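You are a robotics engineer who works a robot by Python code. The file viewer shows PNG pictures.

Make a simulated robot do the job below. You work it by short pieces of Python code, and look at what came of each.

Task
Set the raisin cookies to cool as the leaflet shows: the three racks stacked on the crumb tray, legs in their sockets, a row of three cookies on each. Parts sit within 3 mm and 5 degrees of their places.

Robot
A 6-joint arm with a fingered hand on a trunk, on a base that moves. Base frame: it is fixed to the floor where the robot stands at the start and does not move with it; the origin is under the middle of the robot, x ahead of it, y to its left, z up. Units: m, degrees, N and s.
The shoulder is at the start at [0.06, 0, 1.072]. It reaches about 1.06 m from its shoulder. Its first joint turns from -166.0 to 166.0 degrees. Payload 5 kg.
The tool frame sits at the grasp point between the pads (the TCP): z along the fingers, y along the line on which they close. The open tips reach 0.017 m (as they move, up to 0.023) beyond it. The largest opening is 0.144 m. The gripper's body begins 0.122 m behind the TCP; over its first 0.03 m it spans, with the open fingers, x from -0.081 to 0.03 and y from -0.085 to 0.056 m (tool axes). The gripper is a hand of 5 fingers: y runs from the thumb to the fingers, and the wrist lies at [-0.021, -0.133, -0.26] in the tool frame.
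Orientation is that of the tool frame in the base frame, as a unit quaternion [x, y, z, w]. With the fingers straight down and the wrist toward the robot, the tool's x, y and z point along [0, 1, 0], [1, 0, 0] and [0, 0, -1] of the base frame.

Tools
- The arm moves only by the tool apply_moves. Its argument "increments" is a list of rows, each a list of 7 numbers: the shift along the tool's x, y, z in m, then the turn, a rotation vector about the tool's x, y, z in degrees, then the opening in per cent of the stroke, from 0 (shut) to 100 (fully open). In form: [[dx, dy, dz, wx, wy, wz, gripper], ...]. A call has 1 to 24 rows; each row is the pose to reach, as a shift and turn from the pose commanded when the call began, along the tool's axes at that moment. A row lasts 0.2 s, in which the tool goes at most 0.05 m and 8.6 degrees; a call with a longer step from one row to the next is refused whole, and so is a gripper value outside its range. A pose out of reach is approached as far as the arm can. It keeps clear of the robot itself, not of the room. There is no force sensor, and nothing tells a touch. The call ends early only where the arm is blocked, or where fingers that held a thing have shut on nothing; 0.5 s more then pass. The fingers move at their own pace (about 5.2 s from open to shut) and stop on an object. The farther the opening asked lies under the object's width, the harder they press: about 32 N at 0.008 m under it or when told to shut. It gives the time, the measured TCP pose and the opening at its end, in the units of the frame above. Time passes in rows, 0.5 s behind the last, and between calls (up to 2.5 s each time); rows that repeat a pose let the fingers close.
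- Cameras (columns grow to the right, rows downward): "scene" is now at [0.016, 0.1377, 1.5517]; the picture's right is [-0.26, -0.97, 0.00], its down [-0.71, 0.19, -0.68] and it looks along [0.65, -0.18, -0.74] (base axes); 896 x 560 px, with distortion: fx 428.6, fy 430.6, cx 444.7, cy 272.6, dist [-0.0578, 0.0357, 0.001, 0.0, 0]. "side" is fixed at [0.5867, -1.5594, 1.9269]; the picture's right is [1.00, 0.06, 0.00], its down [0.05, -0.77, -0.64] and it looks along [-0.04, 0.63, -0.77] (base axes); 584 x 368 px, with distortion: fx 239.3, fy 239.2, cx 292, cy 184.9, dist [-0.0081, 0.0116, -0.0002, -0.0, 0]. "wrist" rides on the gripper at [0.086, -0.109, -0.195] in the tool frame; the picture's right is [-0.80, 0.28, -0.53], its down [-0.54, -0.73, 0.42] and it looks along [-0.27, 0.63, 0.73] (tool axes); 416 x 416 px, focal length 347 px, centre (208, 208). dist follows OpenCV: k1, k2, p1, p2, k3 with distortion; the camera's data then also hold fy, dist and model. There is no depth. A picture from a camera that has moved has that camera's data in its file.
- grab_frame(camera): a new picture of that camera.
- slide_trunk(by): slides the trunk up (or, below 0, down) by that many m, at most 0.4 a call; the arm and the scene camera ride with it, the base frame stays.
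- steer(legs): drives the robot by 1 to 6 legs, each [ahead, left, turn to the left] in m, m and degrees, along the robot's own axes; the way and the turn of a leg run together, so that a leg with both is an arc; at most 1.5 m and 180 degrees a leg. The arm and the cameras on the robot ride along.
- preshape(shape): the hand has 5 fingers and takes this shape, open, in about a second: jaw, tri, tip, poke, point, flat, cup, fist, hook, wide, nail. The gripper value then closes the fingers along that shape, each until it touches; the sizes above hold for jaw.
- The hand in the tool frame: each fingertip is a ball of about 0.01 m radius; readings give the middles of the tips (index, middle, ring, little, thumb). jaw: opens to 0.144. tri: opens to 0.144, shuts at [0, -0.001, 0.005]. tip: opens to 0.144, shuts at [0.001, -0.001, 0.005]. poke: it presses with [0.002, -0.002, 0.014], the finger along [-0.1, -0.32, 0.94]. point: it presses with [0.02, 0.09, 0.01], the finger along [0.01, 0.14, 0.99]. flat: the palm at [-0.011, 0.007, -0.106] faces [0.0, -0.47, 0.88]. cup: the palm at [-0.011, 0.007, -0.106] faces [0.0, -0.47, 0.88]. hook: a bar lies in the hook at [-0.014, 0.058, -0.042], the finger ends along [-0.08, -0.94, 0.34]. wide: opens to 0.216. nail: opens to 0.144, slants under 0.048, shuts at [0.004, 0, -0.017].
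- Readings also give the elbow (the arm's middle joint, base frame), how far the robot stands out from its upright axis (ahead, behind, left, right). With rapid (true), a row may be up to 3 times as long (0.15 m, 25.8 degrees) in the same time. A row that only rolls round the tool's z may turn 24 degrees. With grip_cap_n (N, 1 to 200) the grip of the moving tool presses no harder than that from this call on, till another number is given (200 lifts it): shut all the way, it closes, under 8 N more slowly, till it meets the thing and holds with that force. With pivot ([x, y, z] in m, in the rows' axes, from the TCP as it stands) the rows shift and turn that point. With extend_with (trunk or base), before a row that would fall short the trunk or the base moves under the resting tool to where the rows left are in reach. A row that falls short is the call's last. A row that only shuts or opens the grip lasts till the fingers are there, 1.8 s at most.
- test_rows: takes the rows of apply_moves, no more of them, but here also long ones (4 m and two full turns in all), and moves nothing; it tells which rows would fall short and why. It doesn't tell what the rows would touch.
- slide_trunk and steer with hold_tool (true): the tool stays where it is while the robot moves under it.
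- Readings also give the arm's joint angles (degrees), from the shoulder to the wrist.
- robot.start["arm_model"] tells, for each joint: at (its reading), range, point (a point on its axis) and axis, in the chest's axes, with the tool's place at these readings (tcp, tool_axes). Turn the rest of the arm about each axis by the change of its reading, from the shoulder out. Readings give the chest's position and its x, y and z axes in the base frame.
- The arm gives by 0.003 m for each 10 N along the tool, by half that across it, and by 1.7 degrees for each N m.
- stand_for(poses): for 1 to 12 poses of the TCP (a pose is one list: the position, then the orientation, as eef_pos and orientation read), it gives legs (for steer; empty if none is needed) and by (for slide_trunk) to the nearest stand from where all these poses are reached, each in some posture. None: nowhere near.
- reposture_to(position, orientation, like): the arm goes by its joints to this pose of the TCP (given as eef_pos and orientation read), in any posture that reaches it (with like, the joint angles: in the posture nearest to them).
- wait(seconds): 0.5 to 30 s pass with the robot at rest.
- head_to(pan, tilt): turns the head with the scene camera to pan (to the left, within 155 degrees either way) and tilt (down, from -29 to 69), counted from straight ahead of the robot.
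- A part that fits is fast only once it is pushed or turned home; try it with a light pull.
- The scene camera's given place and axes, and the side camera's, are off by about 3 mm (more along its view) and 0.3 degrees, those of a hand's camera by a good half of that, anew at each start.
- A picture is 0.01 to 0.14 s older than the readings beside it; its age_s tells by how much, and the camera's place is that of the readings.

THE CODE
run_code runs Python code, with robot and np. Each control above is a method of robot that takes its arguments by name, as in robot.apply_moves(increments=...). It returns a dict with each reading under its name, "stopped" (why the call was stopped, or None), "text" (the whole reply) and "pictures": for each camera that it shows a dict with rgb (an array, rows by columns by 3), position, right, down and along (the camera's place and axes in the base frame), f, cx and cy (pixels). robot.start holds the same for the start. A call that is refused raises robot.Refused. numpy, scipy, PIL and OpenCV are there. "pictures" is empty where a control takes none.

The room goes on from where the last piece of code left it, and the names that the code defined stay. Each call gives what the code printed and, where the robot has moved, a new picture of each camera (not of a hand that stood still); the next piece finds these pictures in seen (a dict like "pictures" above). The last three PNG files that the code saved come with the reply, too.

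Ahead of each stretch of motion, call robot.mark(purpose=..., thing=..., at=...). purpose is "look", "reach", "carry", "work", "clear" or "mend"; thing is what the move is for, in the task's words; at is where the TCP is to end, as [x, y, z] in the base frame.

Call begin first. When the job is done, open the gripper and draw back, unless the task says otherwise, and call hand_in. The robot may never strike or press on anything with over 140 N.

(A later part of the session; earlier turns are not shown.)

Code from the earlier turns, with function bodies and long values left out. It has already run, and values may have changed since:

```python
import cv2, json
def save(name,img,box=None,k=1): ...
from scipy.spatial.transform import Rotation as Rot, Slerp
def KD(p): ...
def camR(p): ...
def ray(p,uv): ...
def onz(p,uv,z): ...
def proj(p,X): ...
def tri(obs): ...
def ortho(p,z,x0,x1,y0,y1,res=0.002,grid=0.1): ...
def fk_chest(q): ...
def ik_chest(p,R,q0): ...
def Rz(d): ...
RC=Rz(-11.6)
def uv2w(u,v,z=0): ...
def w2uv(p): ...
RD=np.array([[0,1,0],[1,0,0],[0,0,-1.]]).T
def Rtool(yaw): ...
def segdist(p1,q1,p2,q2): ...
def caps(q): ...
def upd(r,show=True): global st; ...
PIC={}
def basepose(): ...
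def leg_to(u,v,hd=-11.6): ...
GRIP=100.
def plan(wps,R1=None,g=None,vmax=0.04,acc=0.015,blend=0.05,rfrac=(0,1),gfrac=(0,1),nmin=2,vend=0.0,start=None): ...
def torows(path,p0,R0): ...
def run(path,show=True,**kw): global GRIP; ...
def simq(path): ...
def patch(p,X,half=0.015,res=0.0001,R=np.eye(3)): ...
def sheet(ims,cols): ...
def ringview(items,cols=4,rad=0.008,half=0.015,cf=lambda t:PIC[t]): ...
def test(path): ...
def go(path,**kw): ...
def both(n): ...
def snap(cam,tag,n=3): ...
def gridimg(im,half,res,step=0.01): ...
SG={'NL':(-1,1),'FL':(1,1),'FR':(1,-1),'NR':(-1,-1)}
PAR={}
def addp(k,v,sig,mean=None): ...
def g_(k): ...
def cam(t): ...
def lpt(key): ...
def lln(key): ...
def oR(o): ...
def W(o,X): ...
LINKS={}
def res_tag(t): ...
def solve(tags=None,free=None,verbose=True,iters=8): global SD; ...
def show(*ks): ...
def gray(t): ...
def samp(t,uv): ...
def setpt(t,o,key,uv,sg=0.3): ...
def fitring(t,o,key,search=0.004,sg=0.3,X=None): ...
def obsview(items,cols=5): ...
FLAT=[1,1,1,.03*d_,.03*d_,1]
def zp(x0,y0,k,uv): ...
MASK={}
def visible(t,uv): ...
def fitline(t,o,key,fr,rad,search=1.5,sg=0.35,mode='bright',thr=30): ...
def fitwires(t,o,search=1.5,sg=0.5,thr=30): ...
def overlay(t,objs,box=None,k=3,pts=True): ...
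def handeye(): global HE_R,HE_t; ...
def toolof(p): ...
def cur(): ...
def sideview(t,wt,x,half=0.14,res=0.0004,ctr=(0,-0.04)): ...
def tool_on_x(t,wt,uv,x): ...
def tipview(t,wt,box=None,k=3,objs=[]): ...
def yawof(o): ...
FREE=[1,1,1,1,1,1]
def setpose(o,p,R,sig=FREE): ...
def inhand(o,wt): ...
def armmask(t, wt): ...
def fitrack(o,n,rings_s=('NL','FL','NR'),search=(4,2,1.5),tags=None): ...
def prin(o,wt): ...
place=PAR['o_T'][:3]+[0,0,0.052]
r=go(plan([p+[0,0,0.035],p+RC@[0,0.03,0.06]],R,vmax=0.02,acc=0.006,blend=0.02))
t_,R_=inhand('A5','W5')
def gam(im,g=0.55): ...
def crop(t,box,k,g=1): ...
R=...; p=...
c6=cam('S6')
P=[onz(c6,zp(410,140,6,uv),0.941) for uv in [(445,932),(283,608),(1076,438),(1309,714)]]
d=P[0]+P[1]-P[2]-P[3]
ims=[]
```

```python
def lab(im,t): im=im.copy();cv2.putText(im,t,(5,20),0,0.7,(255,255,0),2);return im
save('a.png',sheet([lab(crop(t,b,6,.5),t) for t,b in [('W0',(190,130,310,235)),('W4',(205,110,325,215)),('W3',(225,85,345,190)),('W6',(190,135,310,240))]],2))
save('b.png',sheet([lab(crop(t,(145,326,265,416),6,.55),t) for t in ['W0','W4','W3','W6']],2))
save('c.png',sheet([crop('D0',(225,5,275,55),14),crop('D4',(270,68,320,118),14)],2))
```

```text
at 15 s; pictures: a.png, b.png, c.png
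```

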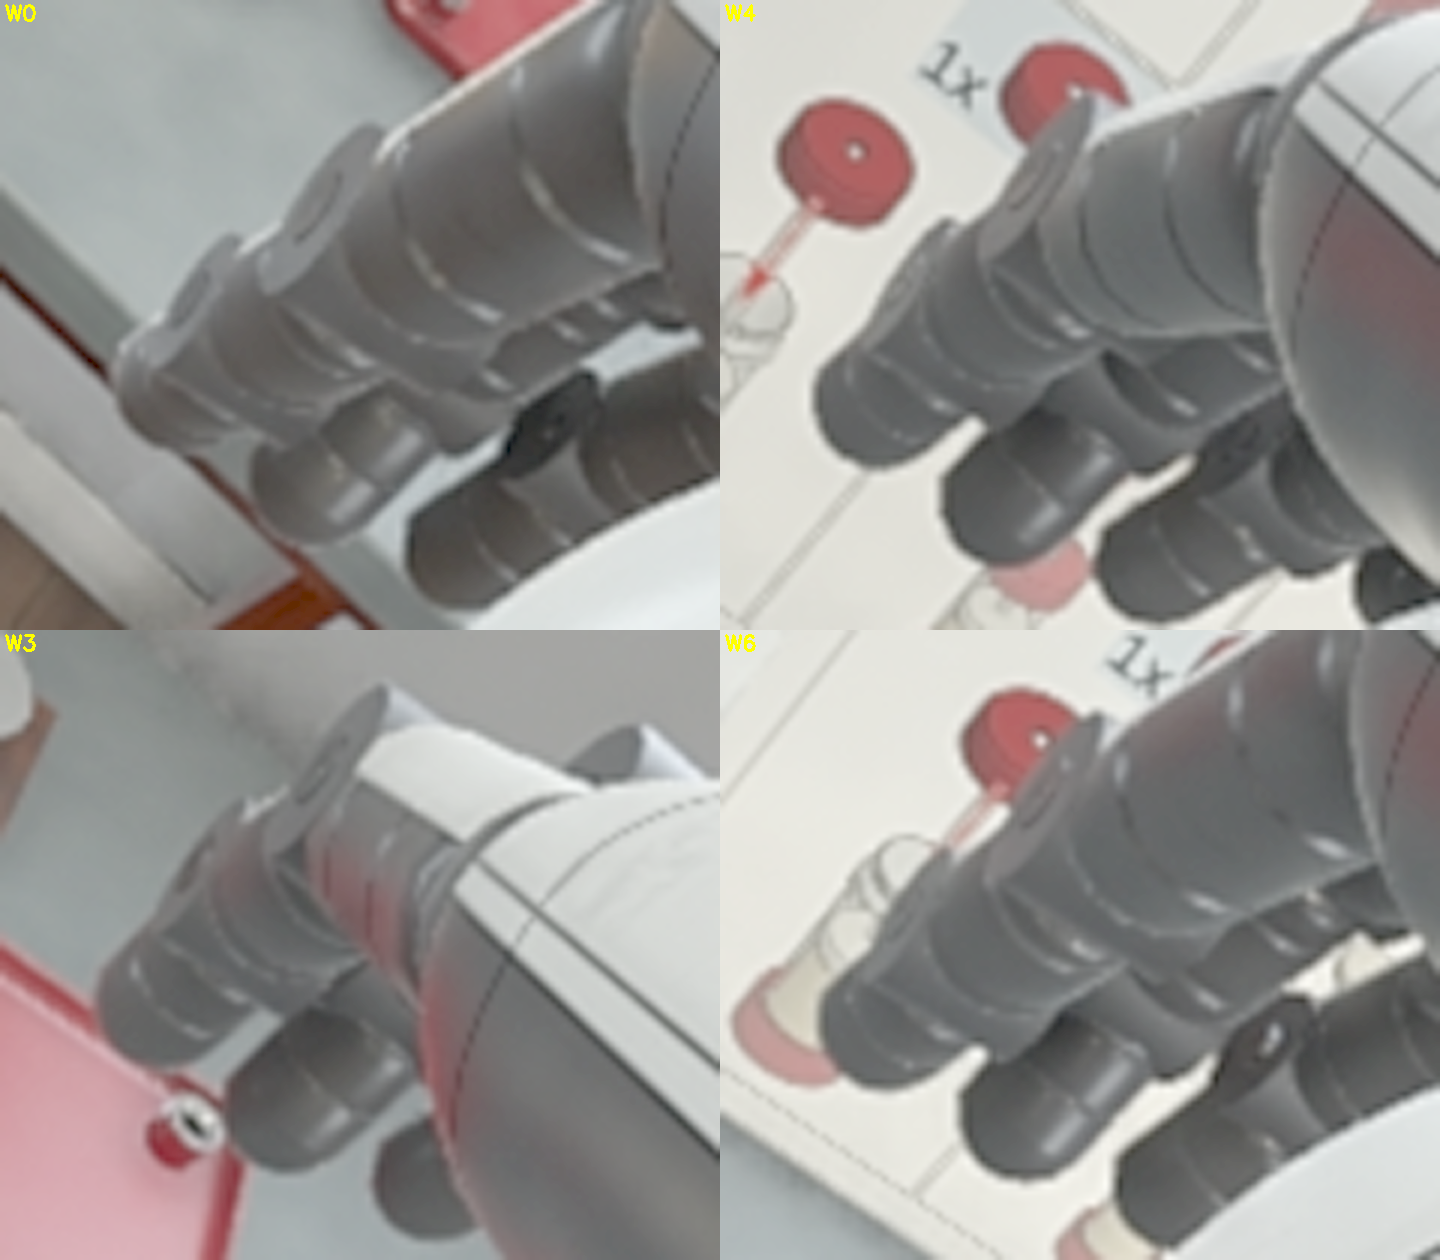

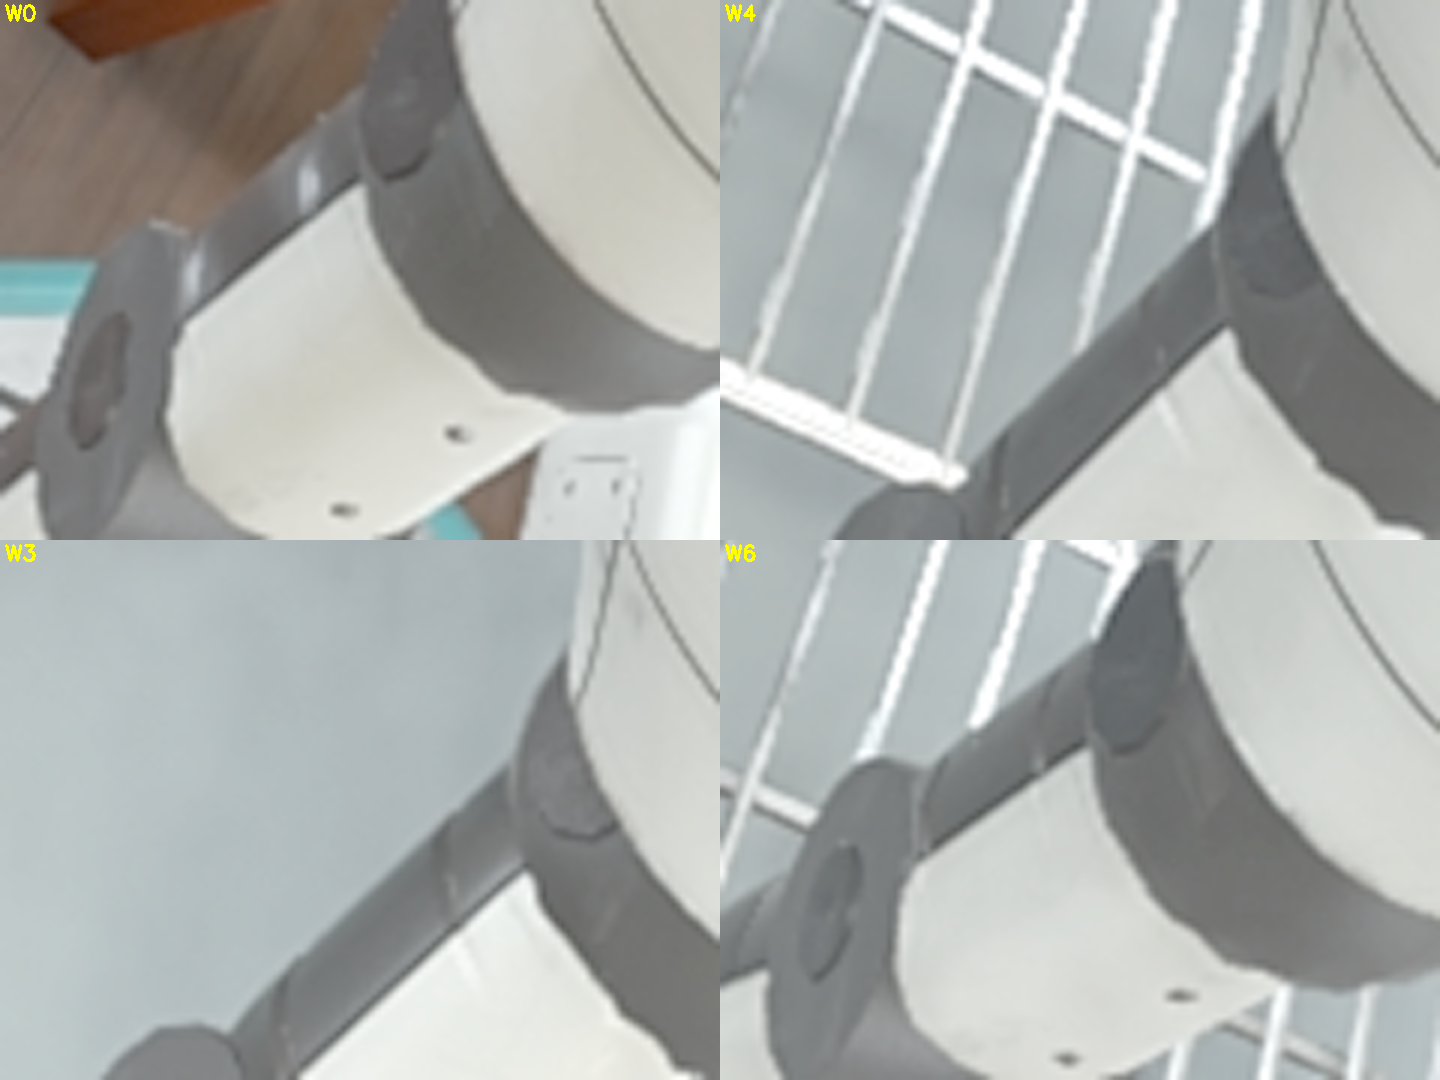

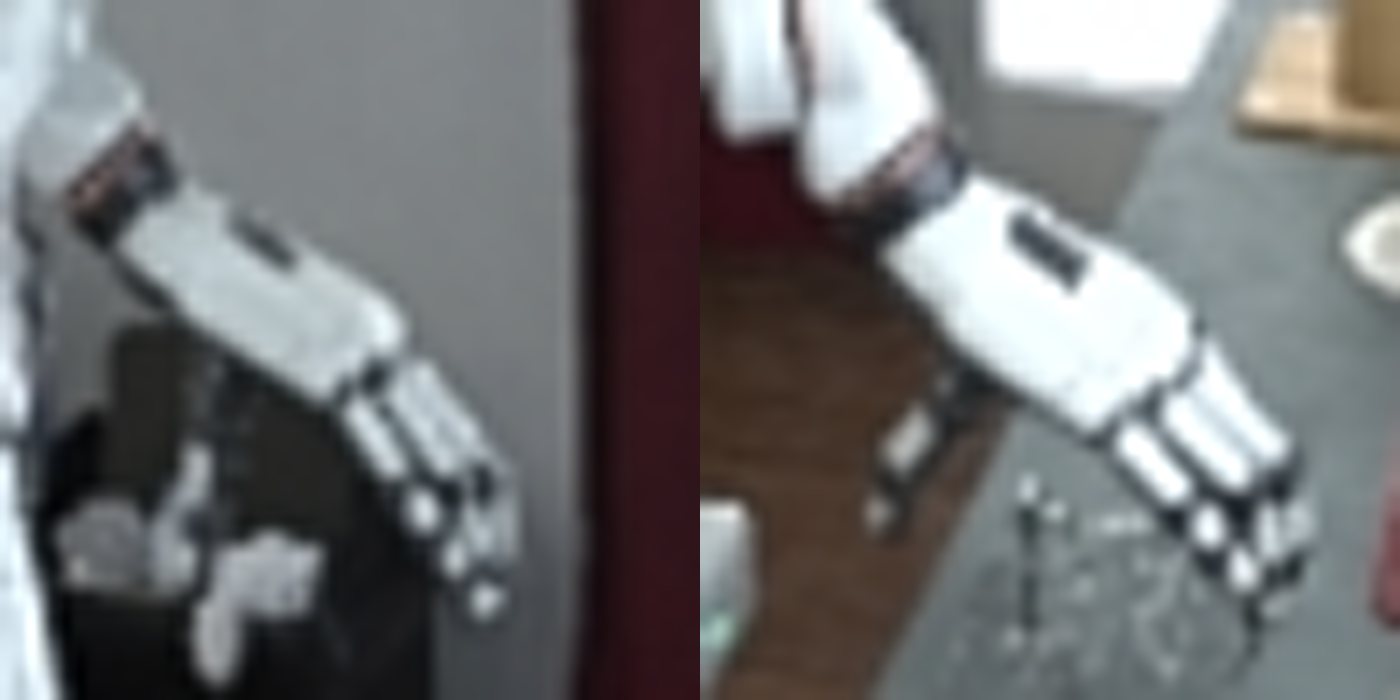

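```python
for n,w,s_ in [(4,zp(145,326,6,(143,650)),zp(546,208,9,(148,385))),(3,zp(145,326,6,(128,650)),zp(346,260,9,(85,292)))]:
    X,e=tri([(cam('W%d'%n),w),(cam('S%d'%n),s_)]);p,R=toolof(PIC['W%d'%n]);print(n,'IP',R.T@(X-p),e,PIC['W%d'%n]['st']['fingertips'][4])
dat=[('W6',(190,135),(322,168),(190,282),(165,392)),('W0',(190,130),(318,205),(193,300),(178,385)),('W4',(205,110),(315,175),(190,285),(158,400)),('W3',(225,85),(322,138),(198,238),(163,372))]
for x in (0.0175,0.0185,0.0195):
  for t,o,a,b,c in dat:
    A=tool_on_x(t,t,zp(*o,6,a),x+.001);B=tool_on_x(t,t,zp(*o,6,b),x);C=tool_on_x(t,t,zp(*o,6,c),0.0088)
    print(x,t,PIC[t]['st']['grip_width'],A[1:],B[1:],C[1:],PIC[t]['st']['fingertips'][0][1:],'L',np.linalg.norm((A-B)[1:]).round(4),np.linalg.norm((C-B)[1:]).round(4),'slant',np.degrees(np.arctan2((B-A)[1],(B-A)[2])).round(0),np.degrees(np.arctan2((C-B)[1],(C-B)[2])).round(0))
```

```text
4 IP [ 0.009  -0.09   -0.0338] [0.0002, 0.0002] [0.0, -0.097, -0.0058]
3 IP [ 0.0111 -0.0906 -0.0373] [0.0004, 0.0004] [0.0001, -0.1206, -0.0237]
0.0175 W6 0.1302 [ 0.0768 -0.0394] [ 0.079  -0.0092] [0.076  0.0076] [0.0746, 0.0066] L 0.0303 0.0171 slant 4.0 -10.0
0.0175 W0 0.1435 [ 0.0763 -0.0386] [ 0.0822 -0.0082] [0.0838 0.0084] [0.0812, 0.0048] L 0.031 0.0167 slant 11.0 6.0
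0.0175 W4 0.1745 [ 0.0973 -0.0483] [ 0.1007 -0.0201] [ 0.0984 -0.0021] [0.0965, -0.0043] L 0.0284 0.0181 slant 7.0 -7.0
0.0175 W3 0.2158 [ 0.1177 -0.0663] [ 0.126 -0.039] [ 0.1196 -0.0231] [0.1166, -0.0252] L 0.0285 0.0172 slant 17.0 -22.0
0.0185 W6 0.1302 [ 0.0741 -0.0417] [ 0.0763 -0.0119] [0.076  0.0076] [0.0746, 0.0066] L 0.0299 0.0195 slant 4.0 -1.0
0.0185 W0 0.1435 [ 0.0737 -0.0408] [ 0.0794 -0.0108] [0.0838 0.0084] [0.0812, 0.0048] L 0.0306 0.0197 slant 11.0 13.0
0.0185 W4 0.1745 [ 0.0943 -0.0504] [ 0.0977 -0.0225] [ 0.0984 -0.0021] [0.0965, -0.0043] L 0.0281 0.0205 slant 7.0 2.0
0.0185 W3 0.2158 [ 0.1144 -0.0681] [ 0.1227 -0.0412] [ 0.1196 -0.0231] [0.1166, -0.0252] L 0.0281 0.0184 slant 17.0 -10.0
0.0195 W6 0.1302 [ 0.0715 -0.0439] [ 0.0737 -0.0145] [0.076  0.0076] [0.0746, 0.0066] L 0.0295 0.0222 slant 4.0 6.0
0.0195 W0 0.1435 [ 0.071 -0.043] [ 0.0767 -0.0134] [0.0838 0.0084] [0.0812, 0.0048] L 0.0302 0.023 slant 11.0 18.0
0.0195 W4 0.1745 [ 0.0913 -0.0525] [ 0.0947 -0.025 ] [ 0.0984 -0.0021] [0.0965, -0.0043] L 0.0277 0.0232 slant 7.0 9.0
0.0195 W3 0.2158 [ 0.1112 -0.07  ] [ 0.1193 -0.0434] [ 0.1196 -0.0231] [0.1166, -0.0252] L 0.0278 0.0204 slant 17.0 1.0
at 15 s; pictures: none, as the robot has not moved
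```

```python
def Rx(d): return Rot.from_euler('x',d,degrees=True).as_matrix()
def rackgrasp(o,phi=4,off=(-0.006,0.012,-0.0135)):
    R=Rtool(yawof(o))@Rx(-phi);return PAR['o_'+o][:3]+[0,0,-0.002]-R@np.array(off),R
gA,Rg=rackgrasp('A6')
robot.mark(purpose='mend',thing='first rack',at=gA.tolist())
path=plan([gA+[0,0,0.06],gA],Rg,g=86,vmax=0.009,acc=0.005,rfrac=(0,.6),gfrac=(0,.5),blend=0.02)
print([(round(p[2],3),round(g)) for p,R,g in path])
r=go(path)
both(7)
save('a.png',tipview('W7','W7',objs=['A6']));prin('A6','W7');print(r['fingertips'])
```

```text
[(np.float64(0.986), 64), (np.float64(0.984), 67), (np.float64(0.981), 71), (np.float64(0.979), 75), (np.float64(0.975), 79), (np.float64(0.969), 82), (np.float64(0.961), 86), (np.float64(0.953), 86), (np.float64(0.944), 86), (np.float64(0.935), 86), (np.float64(0.927), 86), (np.float64(0.919), 86), (np.float64(0.915), 86), (np.float64(0.913), 86)]
t 18.5 rows 14 pos [0.5146, -0.0939, 0.9125] err mm [-0.5 -0.6 -0.1] rot err [ 0.12 -0.05  0.24] w 0.1858 q [36.3, -21.4, 0.0, 135.7, 29.1, 46.1, -77.9] chest [0.1065, 0.1425, 0.9514]
in hand [ -5.3  12.6 -15.5] [ 4.03 -0.14  0.23]
[[0.0083, 0.1028, -0.0102], [-0.0157, 0.1034, -0.0093], [-0.0387, 0.1042, -0.0145], [-0.0617, 0.1001, -0.0422], [-0.0018, -0.1043, -0.0096]]
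at 18 s; pictures: scene, wrist, side, a.png
```

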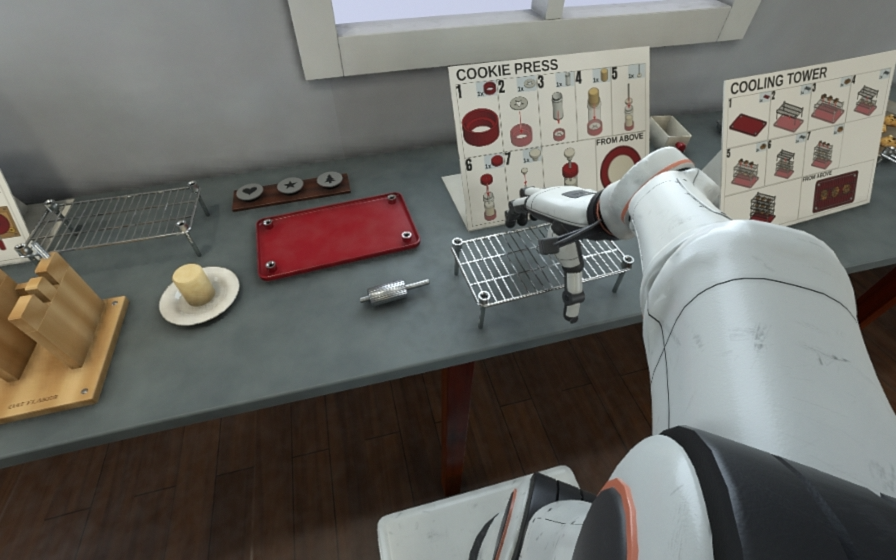

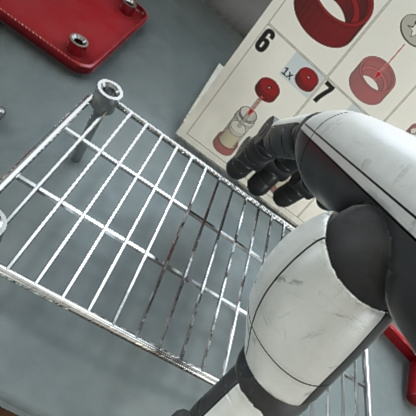

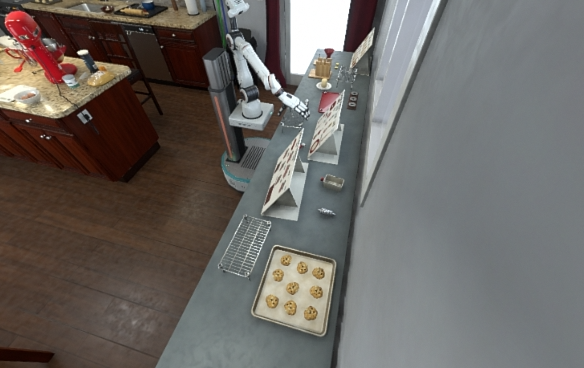

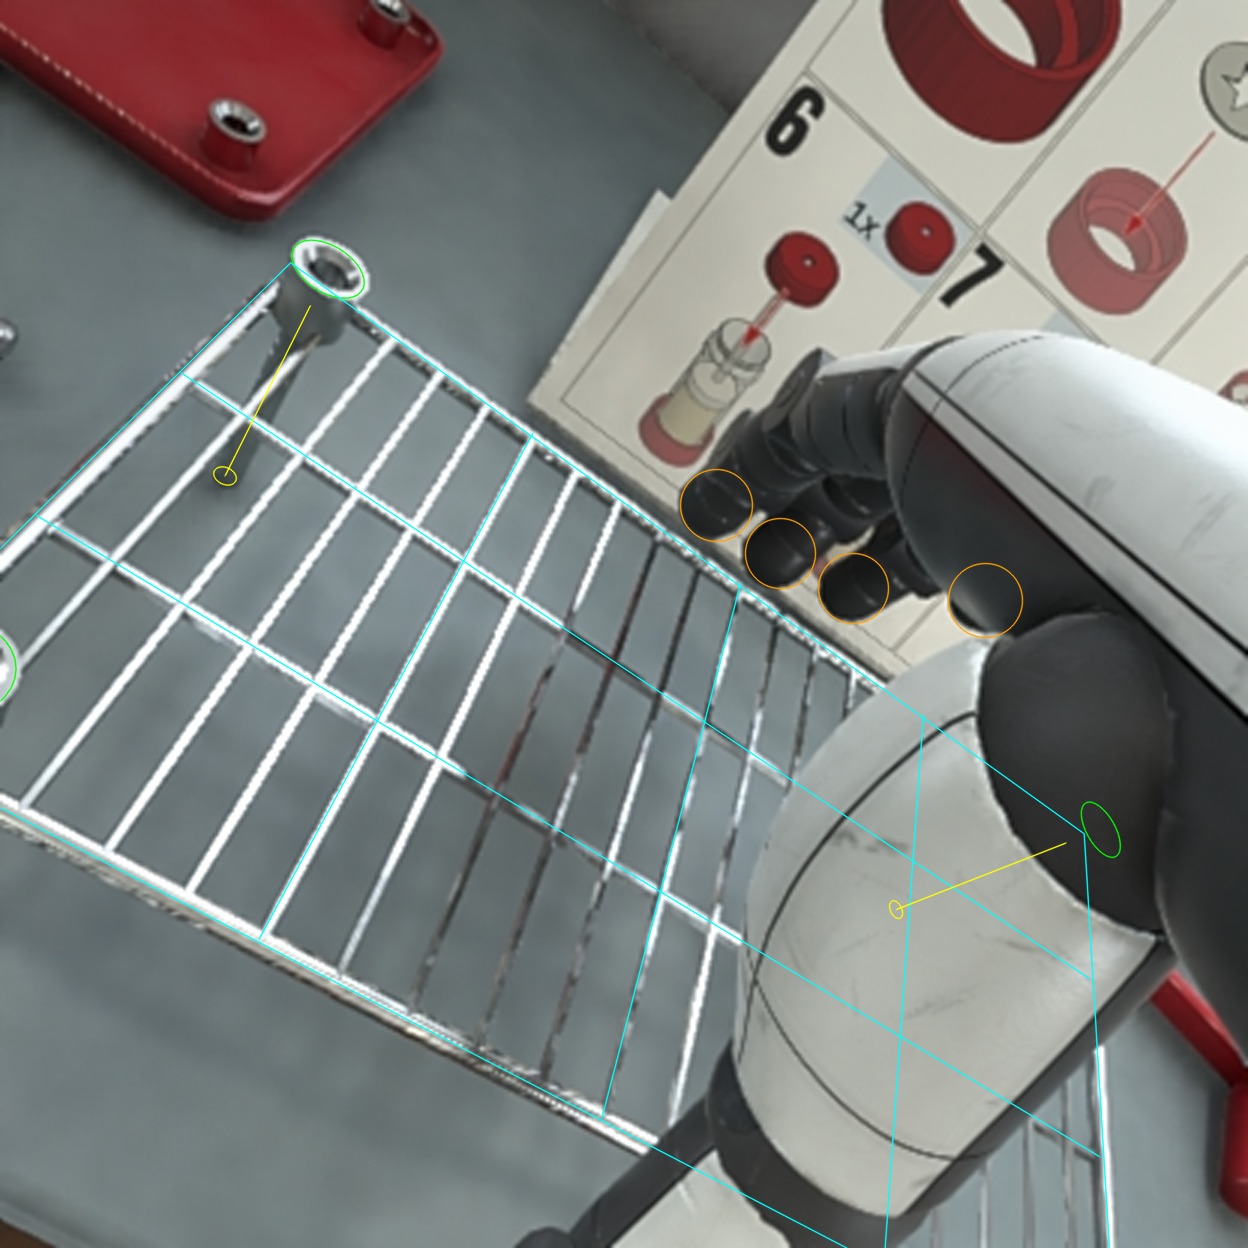

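```python
def grip(vals,**kw):
    global GRIP
    r=upd(robot.apply_moves(increments=[[0,0,0,0,0,0,float(g)] for g in vals],**kw),show=False);GRIP=vals[-1]
    print('t',r['t'],r['stopped'],'w',r['grip_width'],r['fingertips']);return r
p7=cur()
grip([68,54],grip_cap_n=20)
both(8);print((cur()[0]-p7[0])*1000)
setpose('A8',PAR['o_A6'][:3],oR('A6'))
save('a.png',tipview('W8','W8',objs=['A6']));save('b.png',tipview('S8','W8',(430,170,650,340),6,objs=['A6']))
```

```text
t 20.9 None w 0.1457 [[0.0081, 0.0853, 0.0024], [-0.0155, 0.0806, 0.0063], [-0.0391, 0.08, -0.0008], [-0.0612, 0.0773, -0.0252], [0.0, -0.0865, 0.0006]]
[ 1.8519 -0.1558  2.5858]
at 21 s; pictures: scene, wrist, side, a.png, b.png
```

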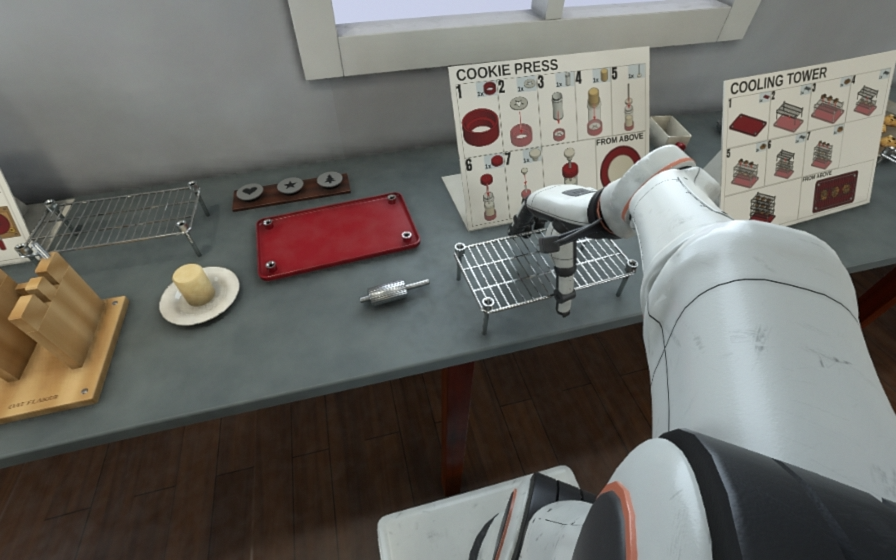

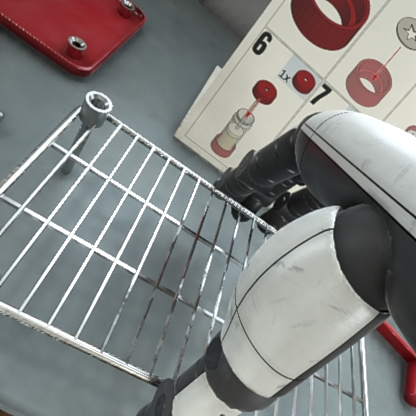

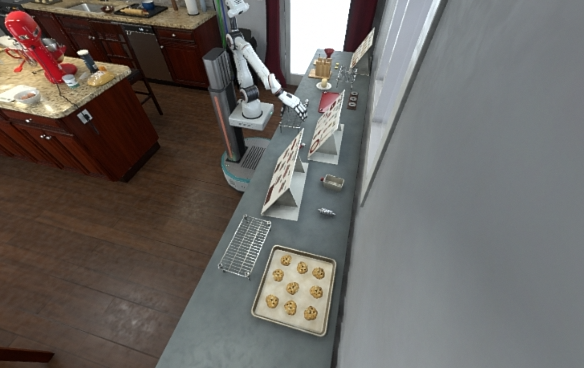

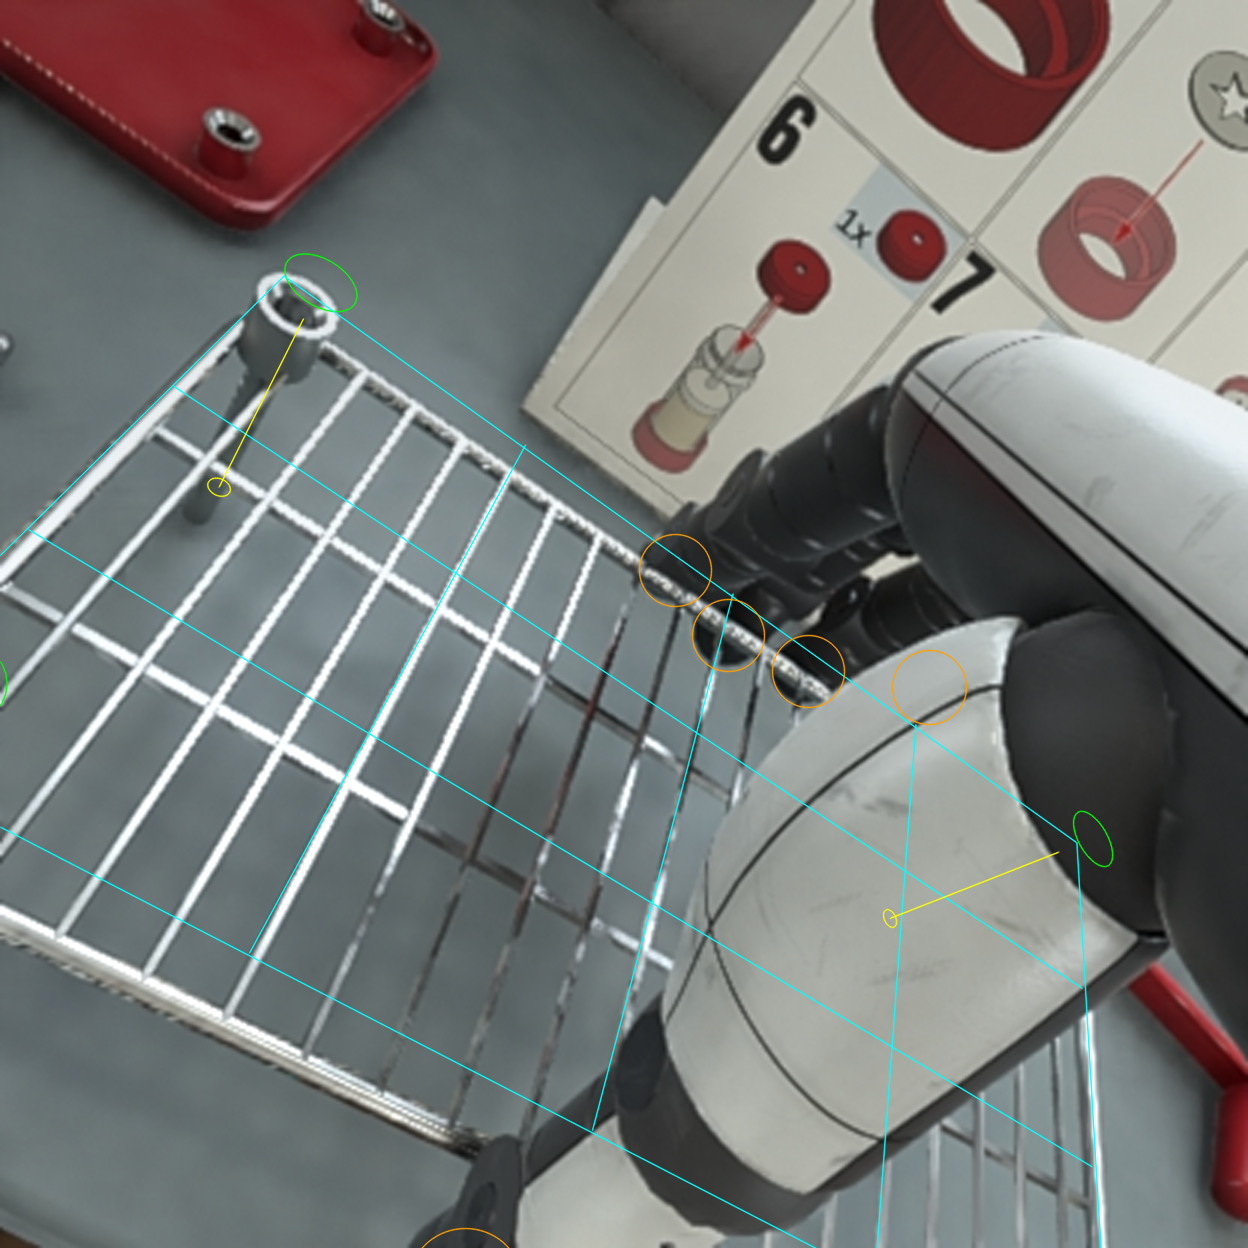

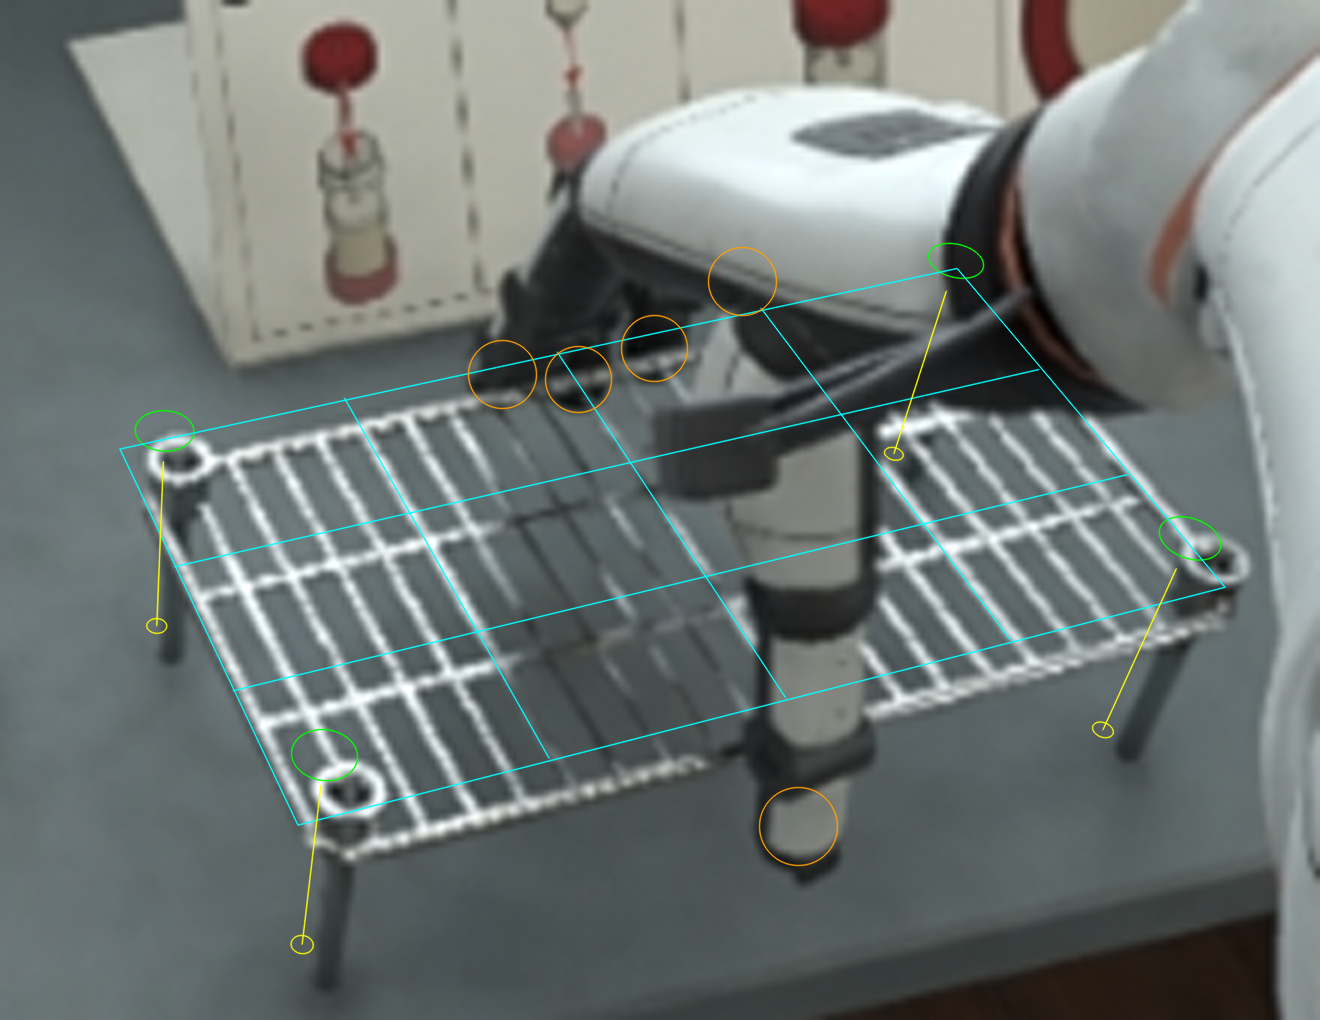

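```python
setpose('A8',PAR['o_A6'][:3]+oR('A6')@[-.012,0,0],oR('A6'));fitrack('A8',8,('NL','FL'));prin('A8','W8')
print(np.degrees(Rot.from_matrix(p7[1].T@cur()[1]).as_rotvec()))
robot.mark(purpose='carry',thing='first rack',at=place.tolist())
p,R=cur()
r=go(plan([p+[0,0,0.022]],R,vmax=0.01,acc=0.006))
print(r['fingertips'])
both(9)
def carry(o0,n0,o1,n1):
    t_,R_=inhand(o0,'W%s'%n0);p,R=toolof(PIC['W%s'%n1]);setpose(o1,p+R@t_,R@R_)
carry('A8',8,'A9',9)
save('a.png',tipview('W9','W9',objs=['A9']));save('b.png',tipview('S9','W9',(430,160,650,340),6,objs=['A9']))
```

```text
rms {'S8': 0.53, 'W8': 0.25}
[64, 51]
o_A8 [512.49 -99.7  929.86   0.05  -0.13  -8.31] +- [0.19 0.06 0.19 0.11 0.2  0.06]
in hand [ -6.1  -0.1 -14.3] [ 4.2  -0.11 -0.36]
[-0.3078  0.0508 -0.0782]
t 22.4 rows 5 pos [0.5138, -0.0925, 0.9374] err mm [-2.4  1.2  0.8] rot err [-0.05  0.14 -0.07] w 0.1325 q [36.4, -23.0, 0.0, 133.4, 25.5, 49.6, -75.3] chest [0.106, 0.1427, 0.9515]
[[0.0083, 0.0751, 0.0066], [-0.0164, 0.077, 0.0048], [-0.0387, 0.0761, 0.0], [-0.0603, 0.0721, -0.022], [-0.0001, -0.0736, 0.0052]]
at 22 s; pictures: scene, wrist, side, a.png, b.png
```

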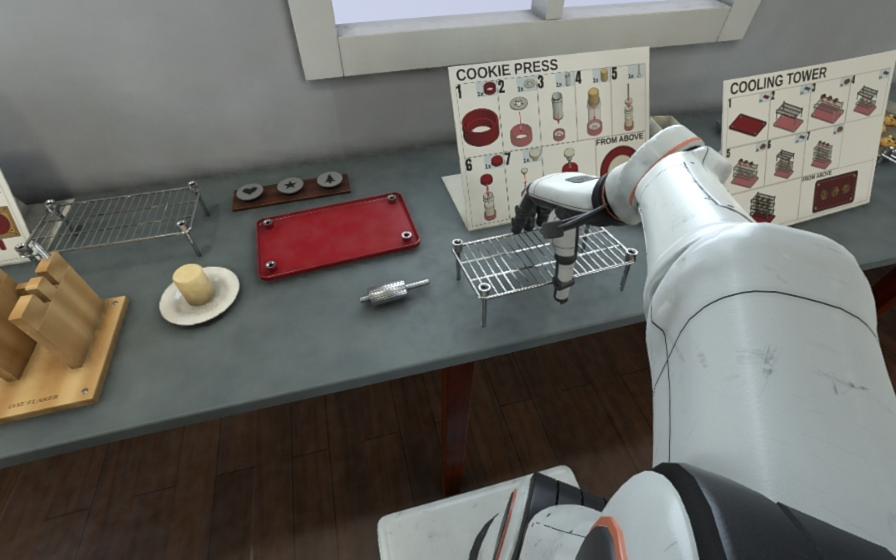

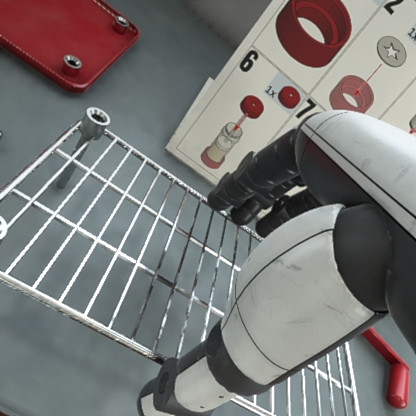

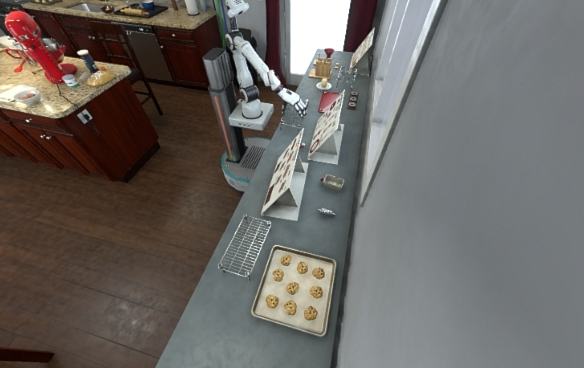

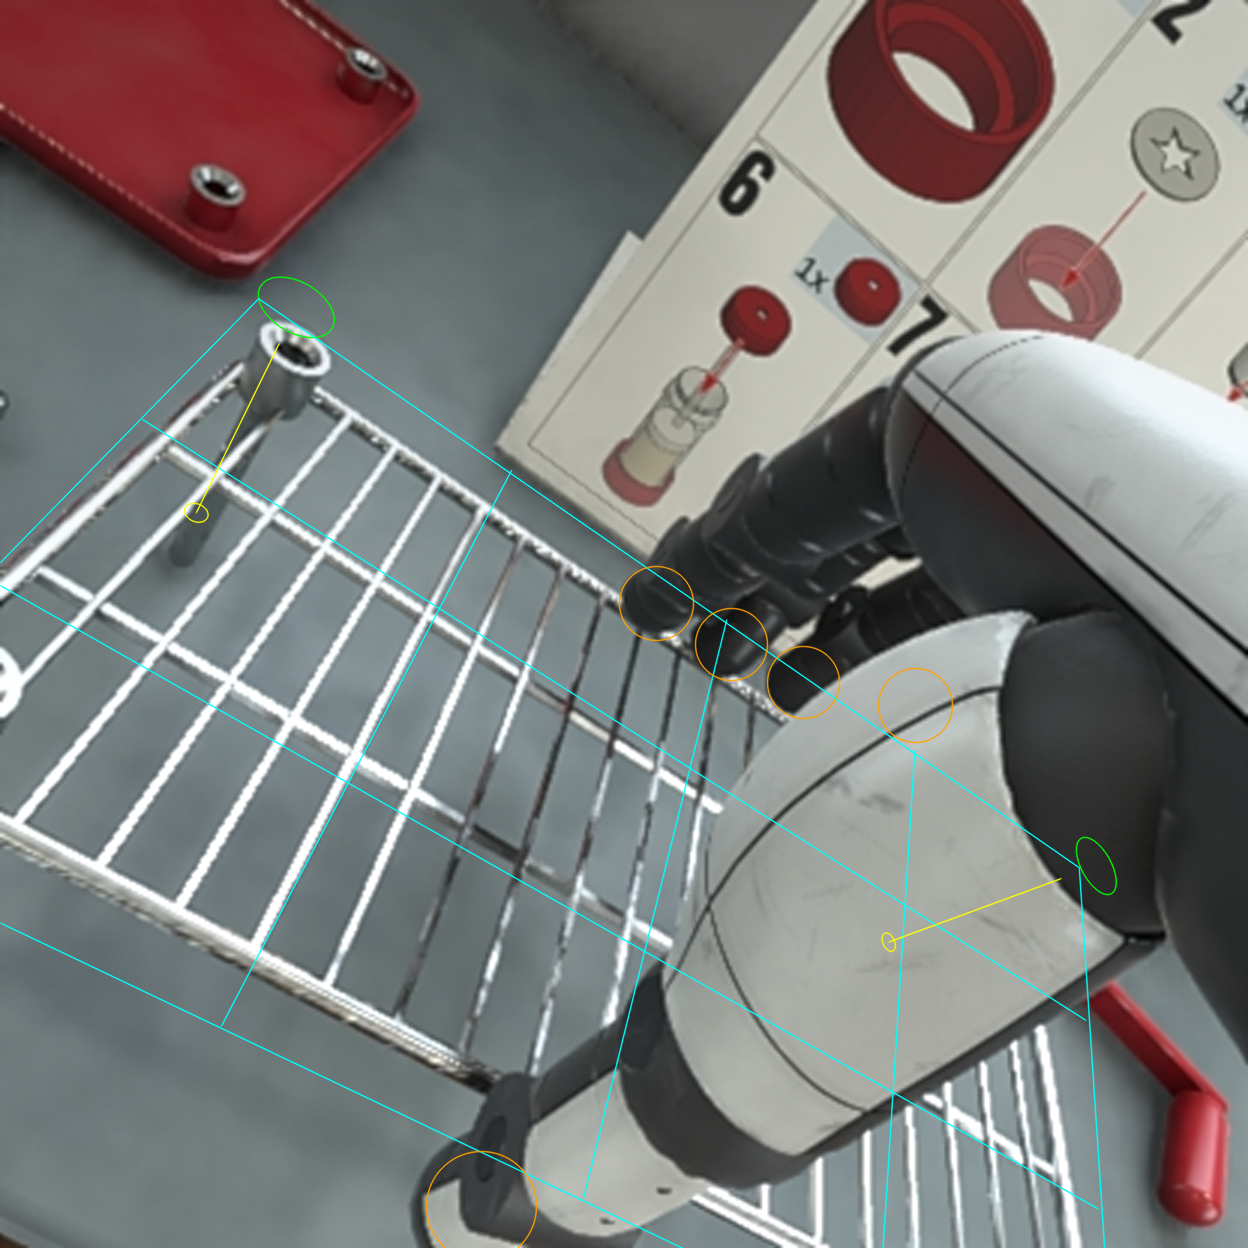

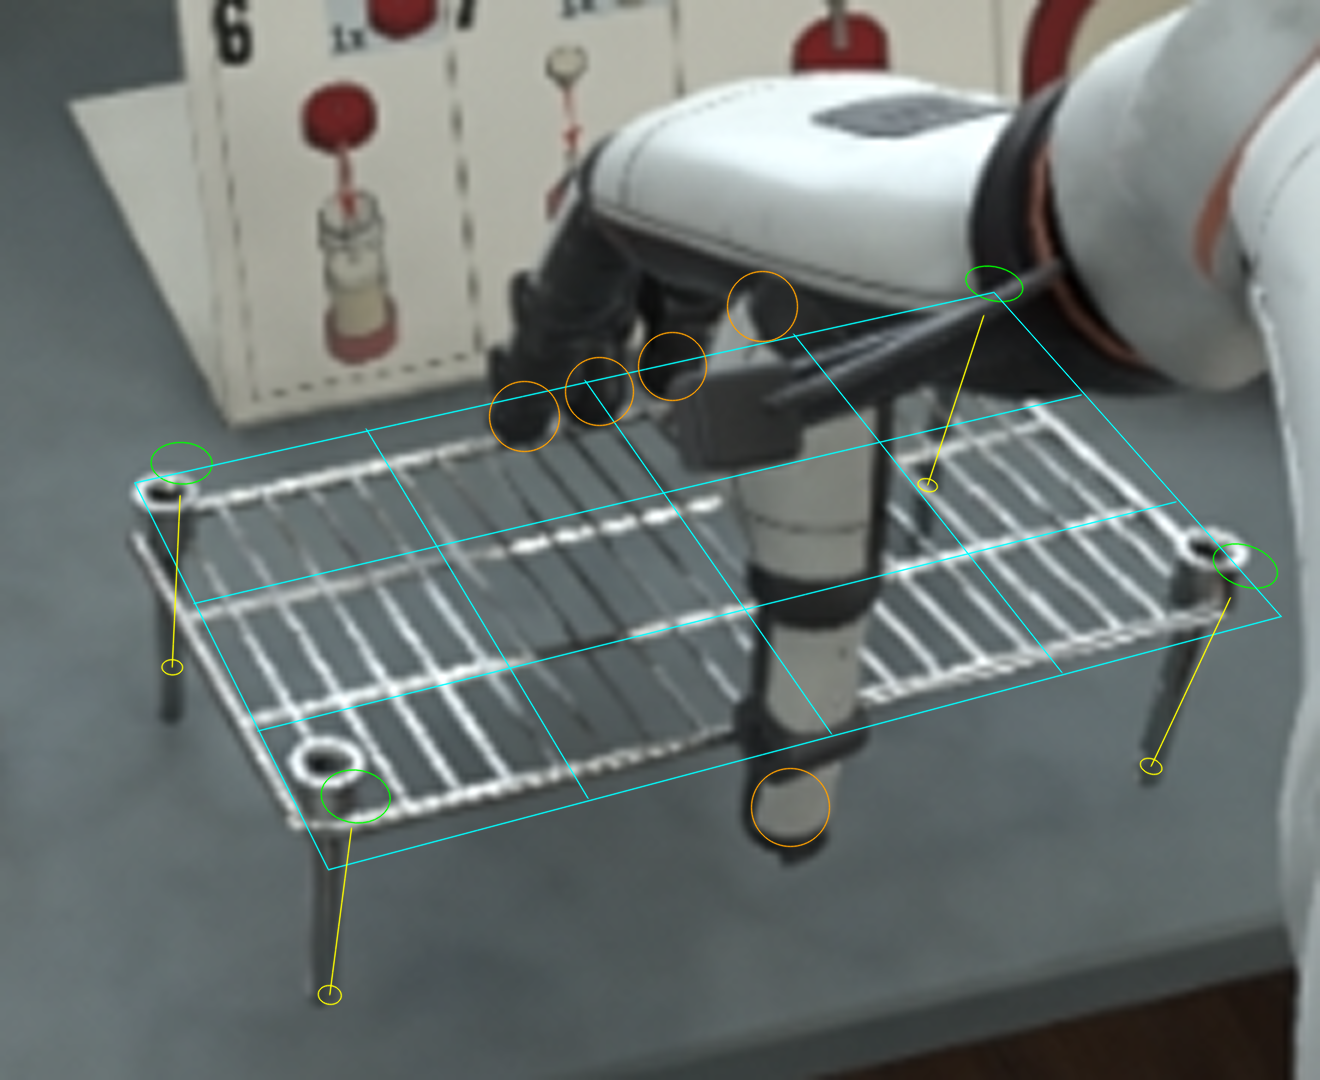

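```python
for n,uv in [('FL',(166,491)),('NL',(326,761)),('NR',(1212,549))]: setpt('S9','A9',('ring',n),zp(430,160,6,uv))
for n,uv in [('FL',(171,714)),('NL',(323,1000)),('NR',(1150,777))]: setpt('S9','A9',('foot',n),zp(430,160,6,uv),0.7)
setpt('W9','A9',('ring','FL'),zp(0,0,3,(294,350)));setpt('W9','A9',('foot','FL'),zp(0,0,3,(183,558)),0.7)
solve(['S9','W9'],['o_A9']);fitrack('A9',9,('NL','FL'),(2,1.5));prin('A9','W9')
for o,w in [('A5','W5'),('A8','W8'),('A9','W9')]:
    t_,R_=inhand(o,w);print(o,'near',t_+R_@[-.07,0.006,-.002],'far',t_+R_@[.07,0.006,-.002],'feet z',[round(W(o,lpt(('foot',n)))[2],4) for n in SG])
save('a.png',sheet([lab(crop(t,(115,316,235,416),6,.55),t) for t in ['W8','W9']]+[crop(t,(190,150,310,250),6,.5) for t in ['W8','W9']],2))
for n in range(3,10):
    p,R=toolof(PIC['W%d'%n]);print(n,p,np.degrees(Rot.from_matrix(RD.T@R).as_euler('ZXY')),PIC['W%d'%n]['st']['eef_pos'],PIC['S%d'%n]['position'])
```

```text
rms {'S9': 0.54, 'W9': 0.63}
rms {'S9': 0.71, 'W9': 0.47}
[59, 50]
o_A9 [ 520.52 -100.39  938.66   -0.06    9.05   -9.37] +- [0.2  0.07 0.21 0.09 0.15 0.07]
in hand [-6.4  9.4  0.5] [13.25 -0.14  0.63]
A5 near [ 0.0022 -0.0708 -0.0011] far [ 0.0022  0.0692 -0.0025] feet z [np.float64(0.8609), np.float64(0.8611), np.float64(0.8611), np.float64(0.861)]
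A8 near [-0.0005 -0.0701 -0.0174] far [ 0.0004  0.0695 -0.0071] feet z [np.float64(0.8616), np.float64(0.8619), np.float64(0.8616), np.float64(0.8614)]
A9 near [ 0.0004 -0.0591 -0.0136] far [-0.0012  0.0771  0.0185] feet z [np.float64(0.8807), np.float64(0.8615), np.float64(0.8618), np.float64(0.881)]
3 [0.5447 0.1945 1.0357] [10.972   0.4264  0.224 ] [0.5443, 0.194, 1.0354] [0.1491 0.2722 1.4315]
4 [ 0.5386 -0.0938  0.9848] [10.6221 -0.5279  0.0117] [0.5392, -0.0935, 0.9848] [0.1494 0.2715 1.4316]
5 [ 0.5481 -0.1021  0.9255] [10.189   0.5108 -0.331 ] [0.5478, -0.1021, 0.9252] [0.1494 0.2715 1.4316]
6 [ 0.5522 -0.0715  0.9866] [10.2604  0.0761 -0.4899] [0.5517, -0.0715, 0.9865] [0.1493 0.2716 1.4316]
7 [ 0.5127 -0.0937  0.9131] [ 8.7525 -4.0268  0.1292] [0.5146, -0.0939, 0.9125] [0.1492 0.2715 1.4316]
8 [ 0.5146 -0.0938  0.9157] [ 8.675  -4.3348  0.1744] [0.5156, -0.0935, 0.9147] [0.1489 0.2717 1.4317]
9 [ 0.5122 -0.0926  0.9385] [ 8.7387 -4.2041  0.1034] [0.5138, -0.0925, 0.9374] [0.1485 0.2718 1.4317]
at 22 s; pictures: a.png
```

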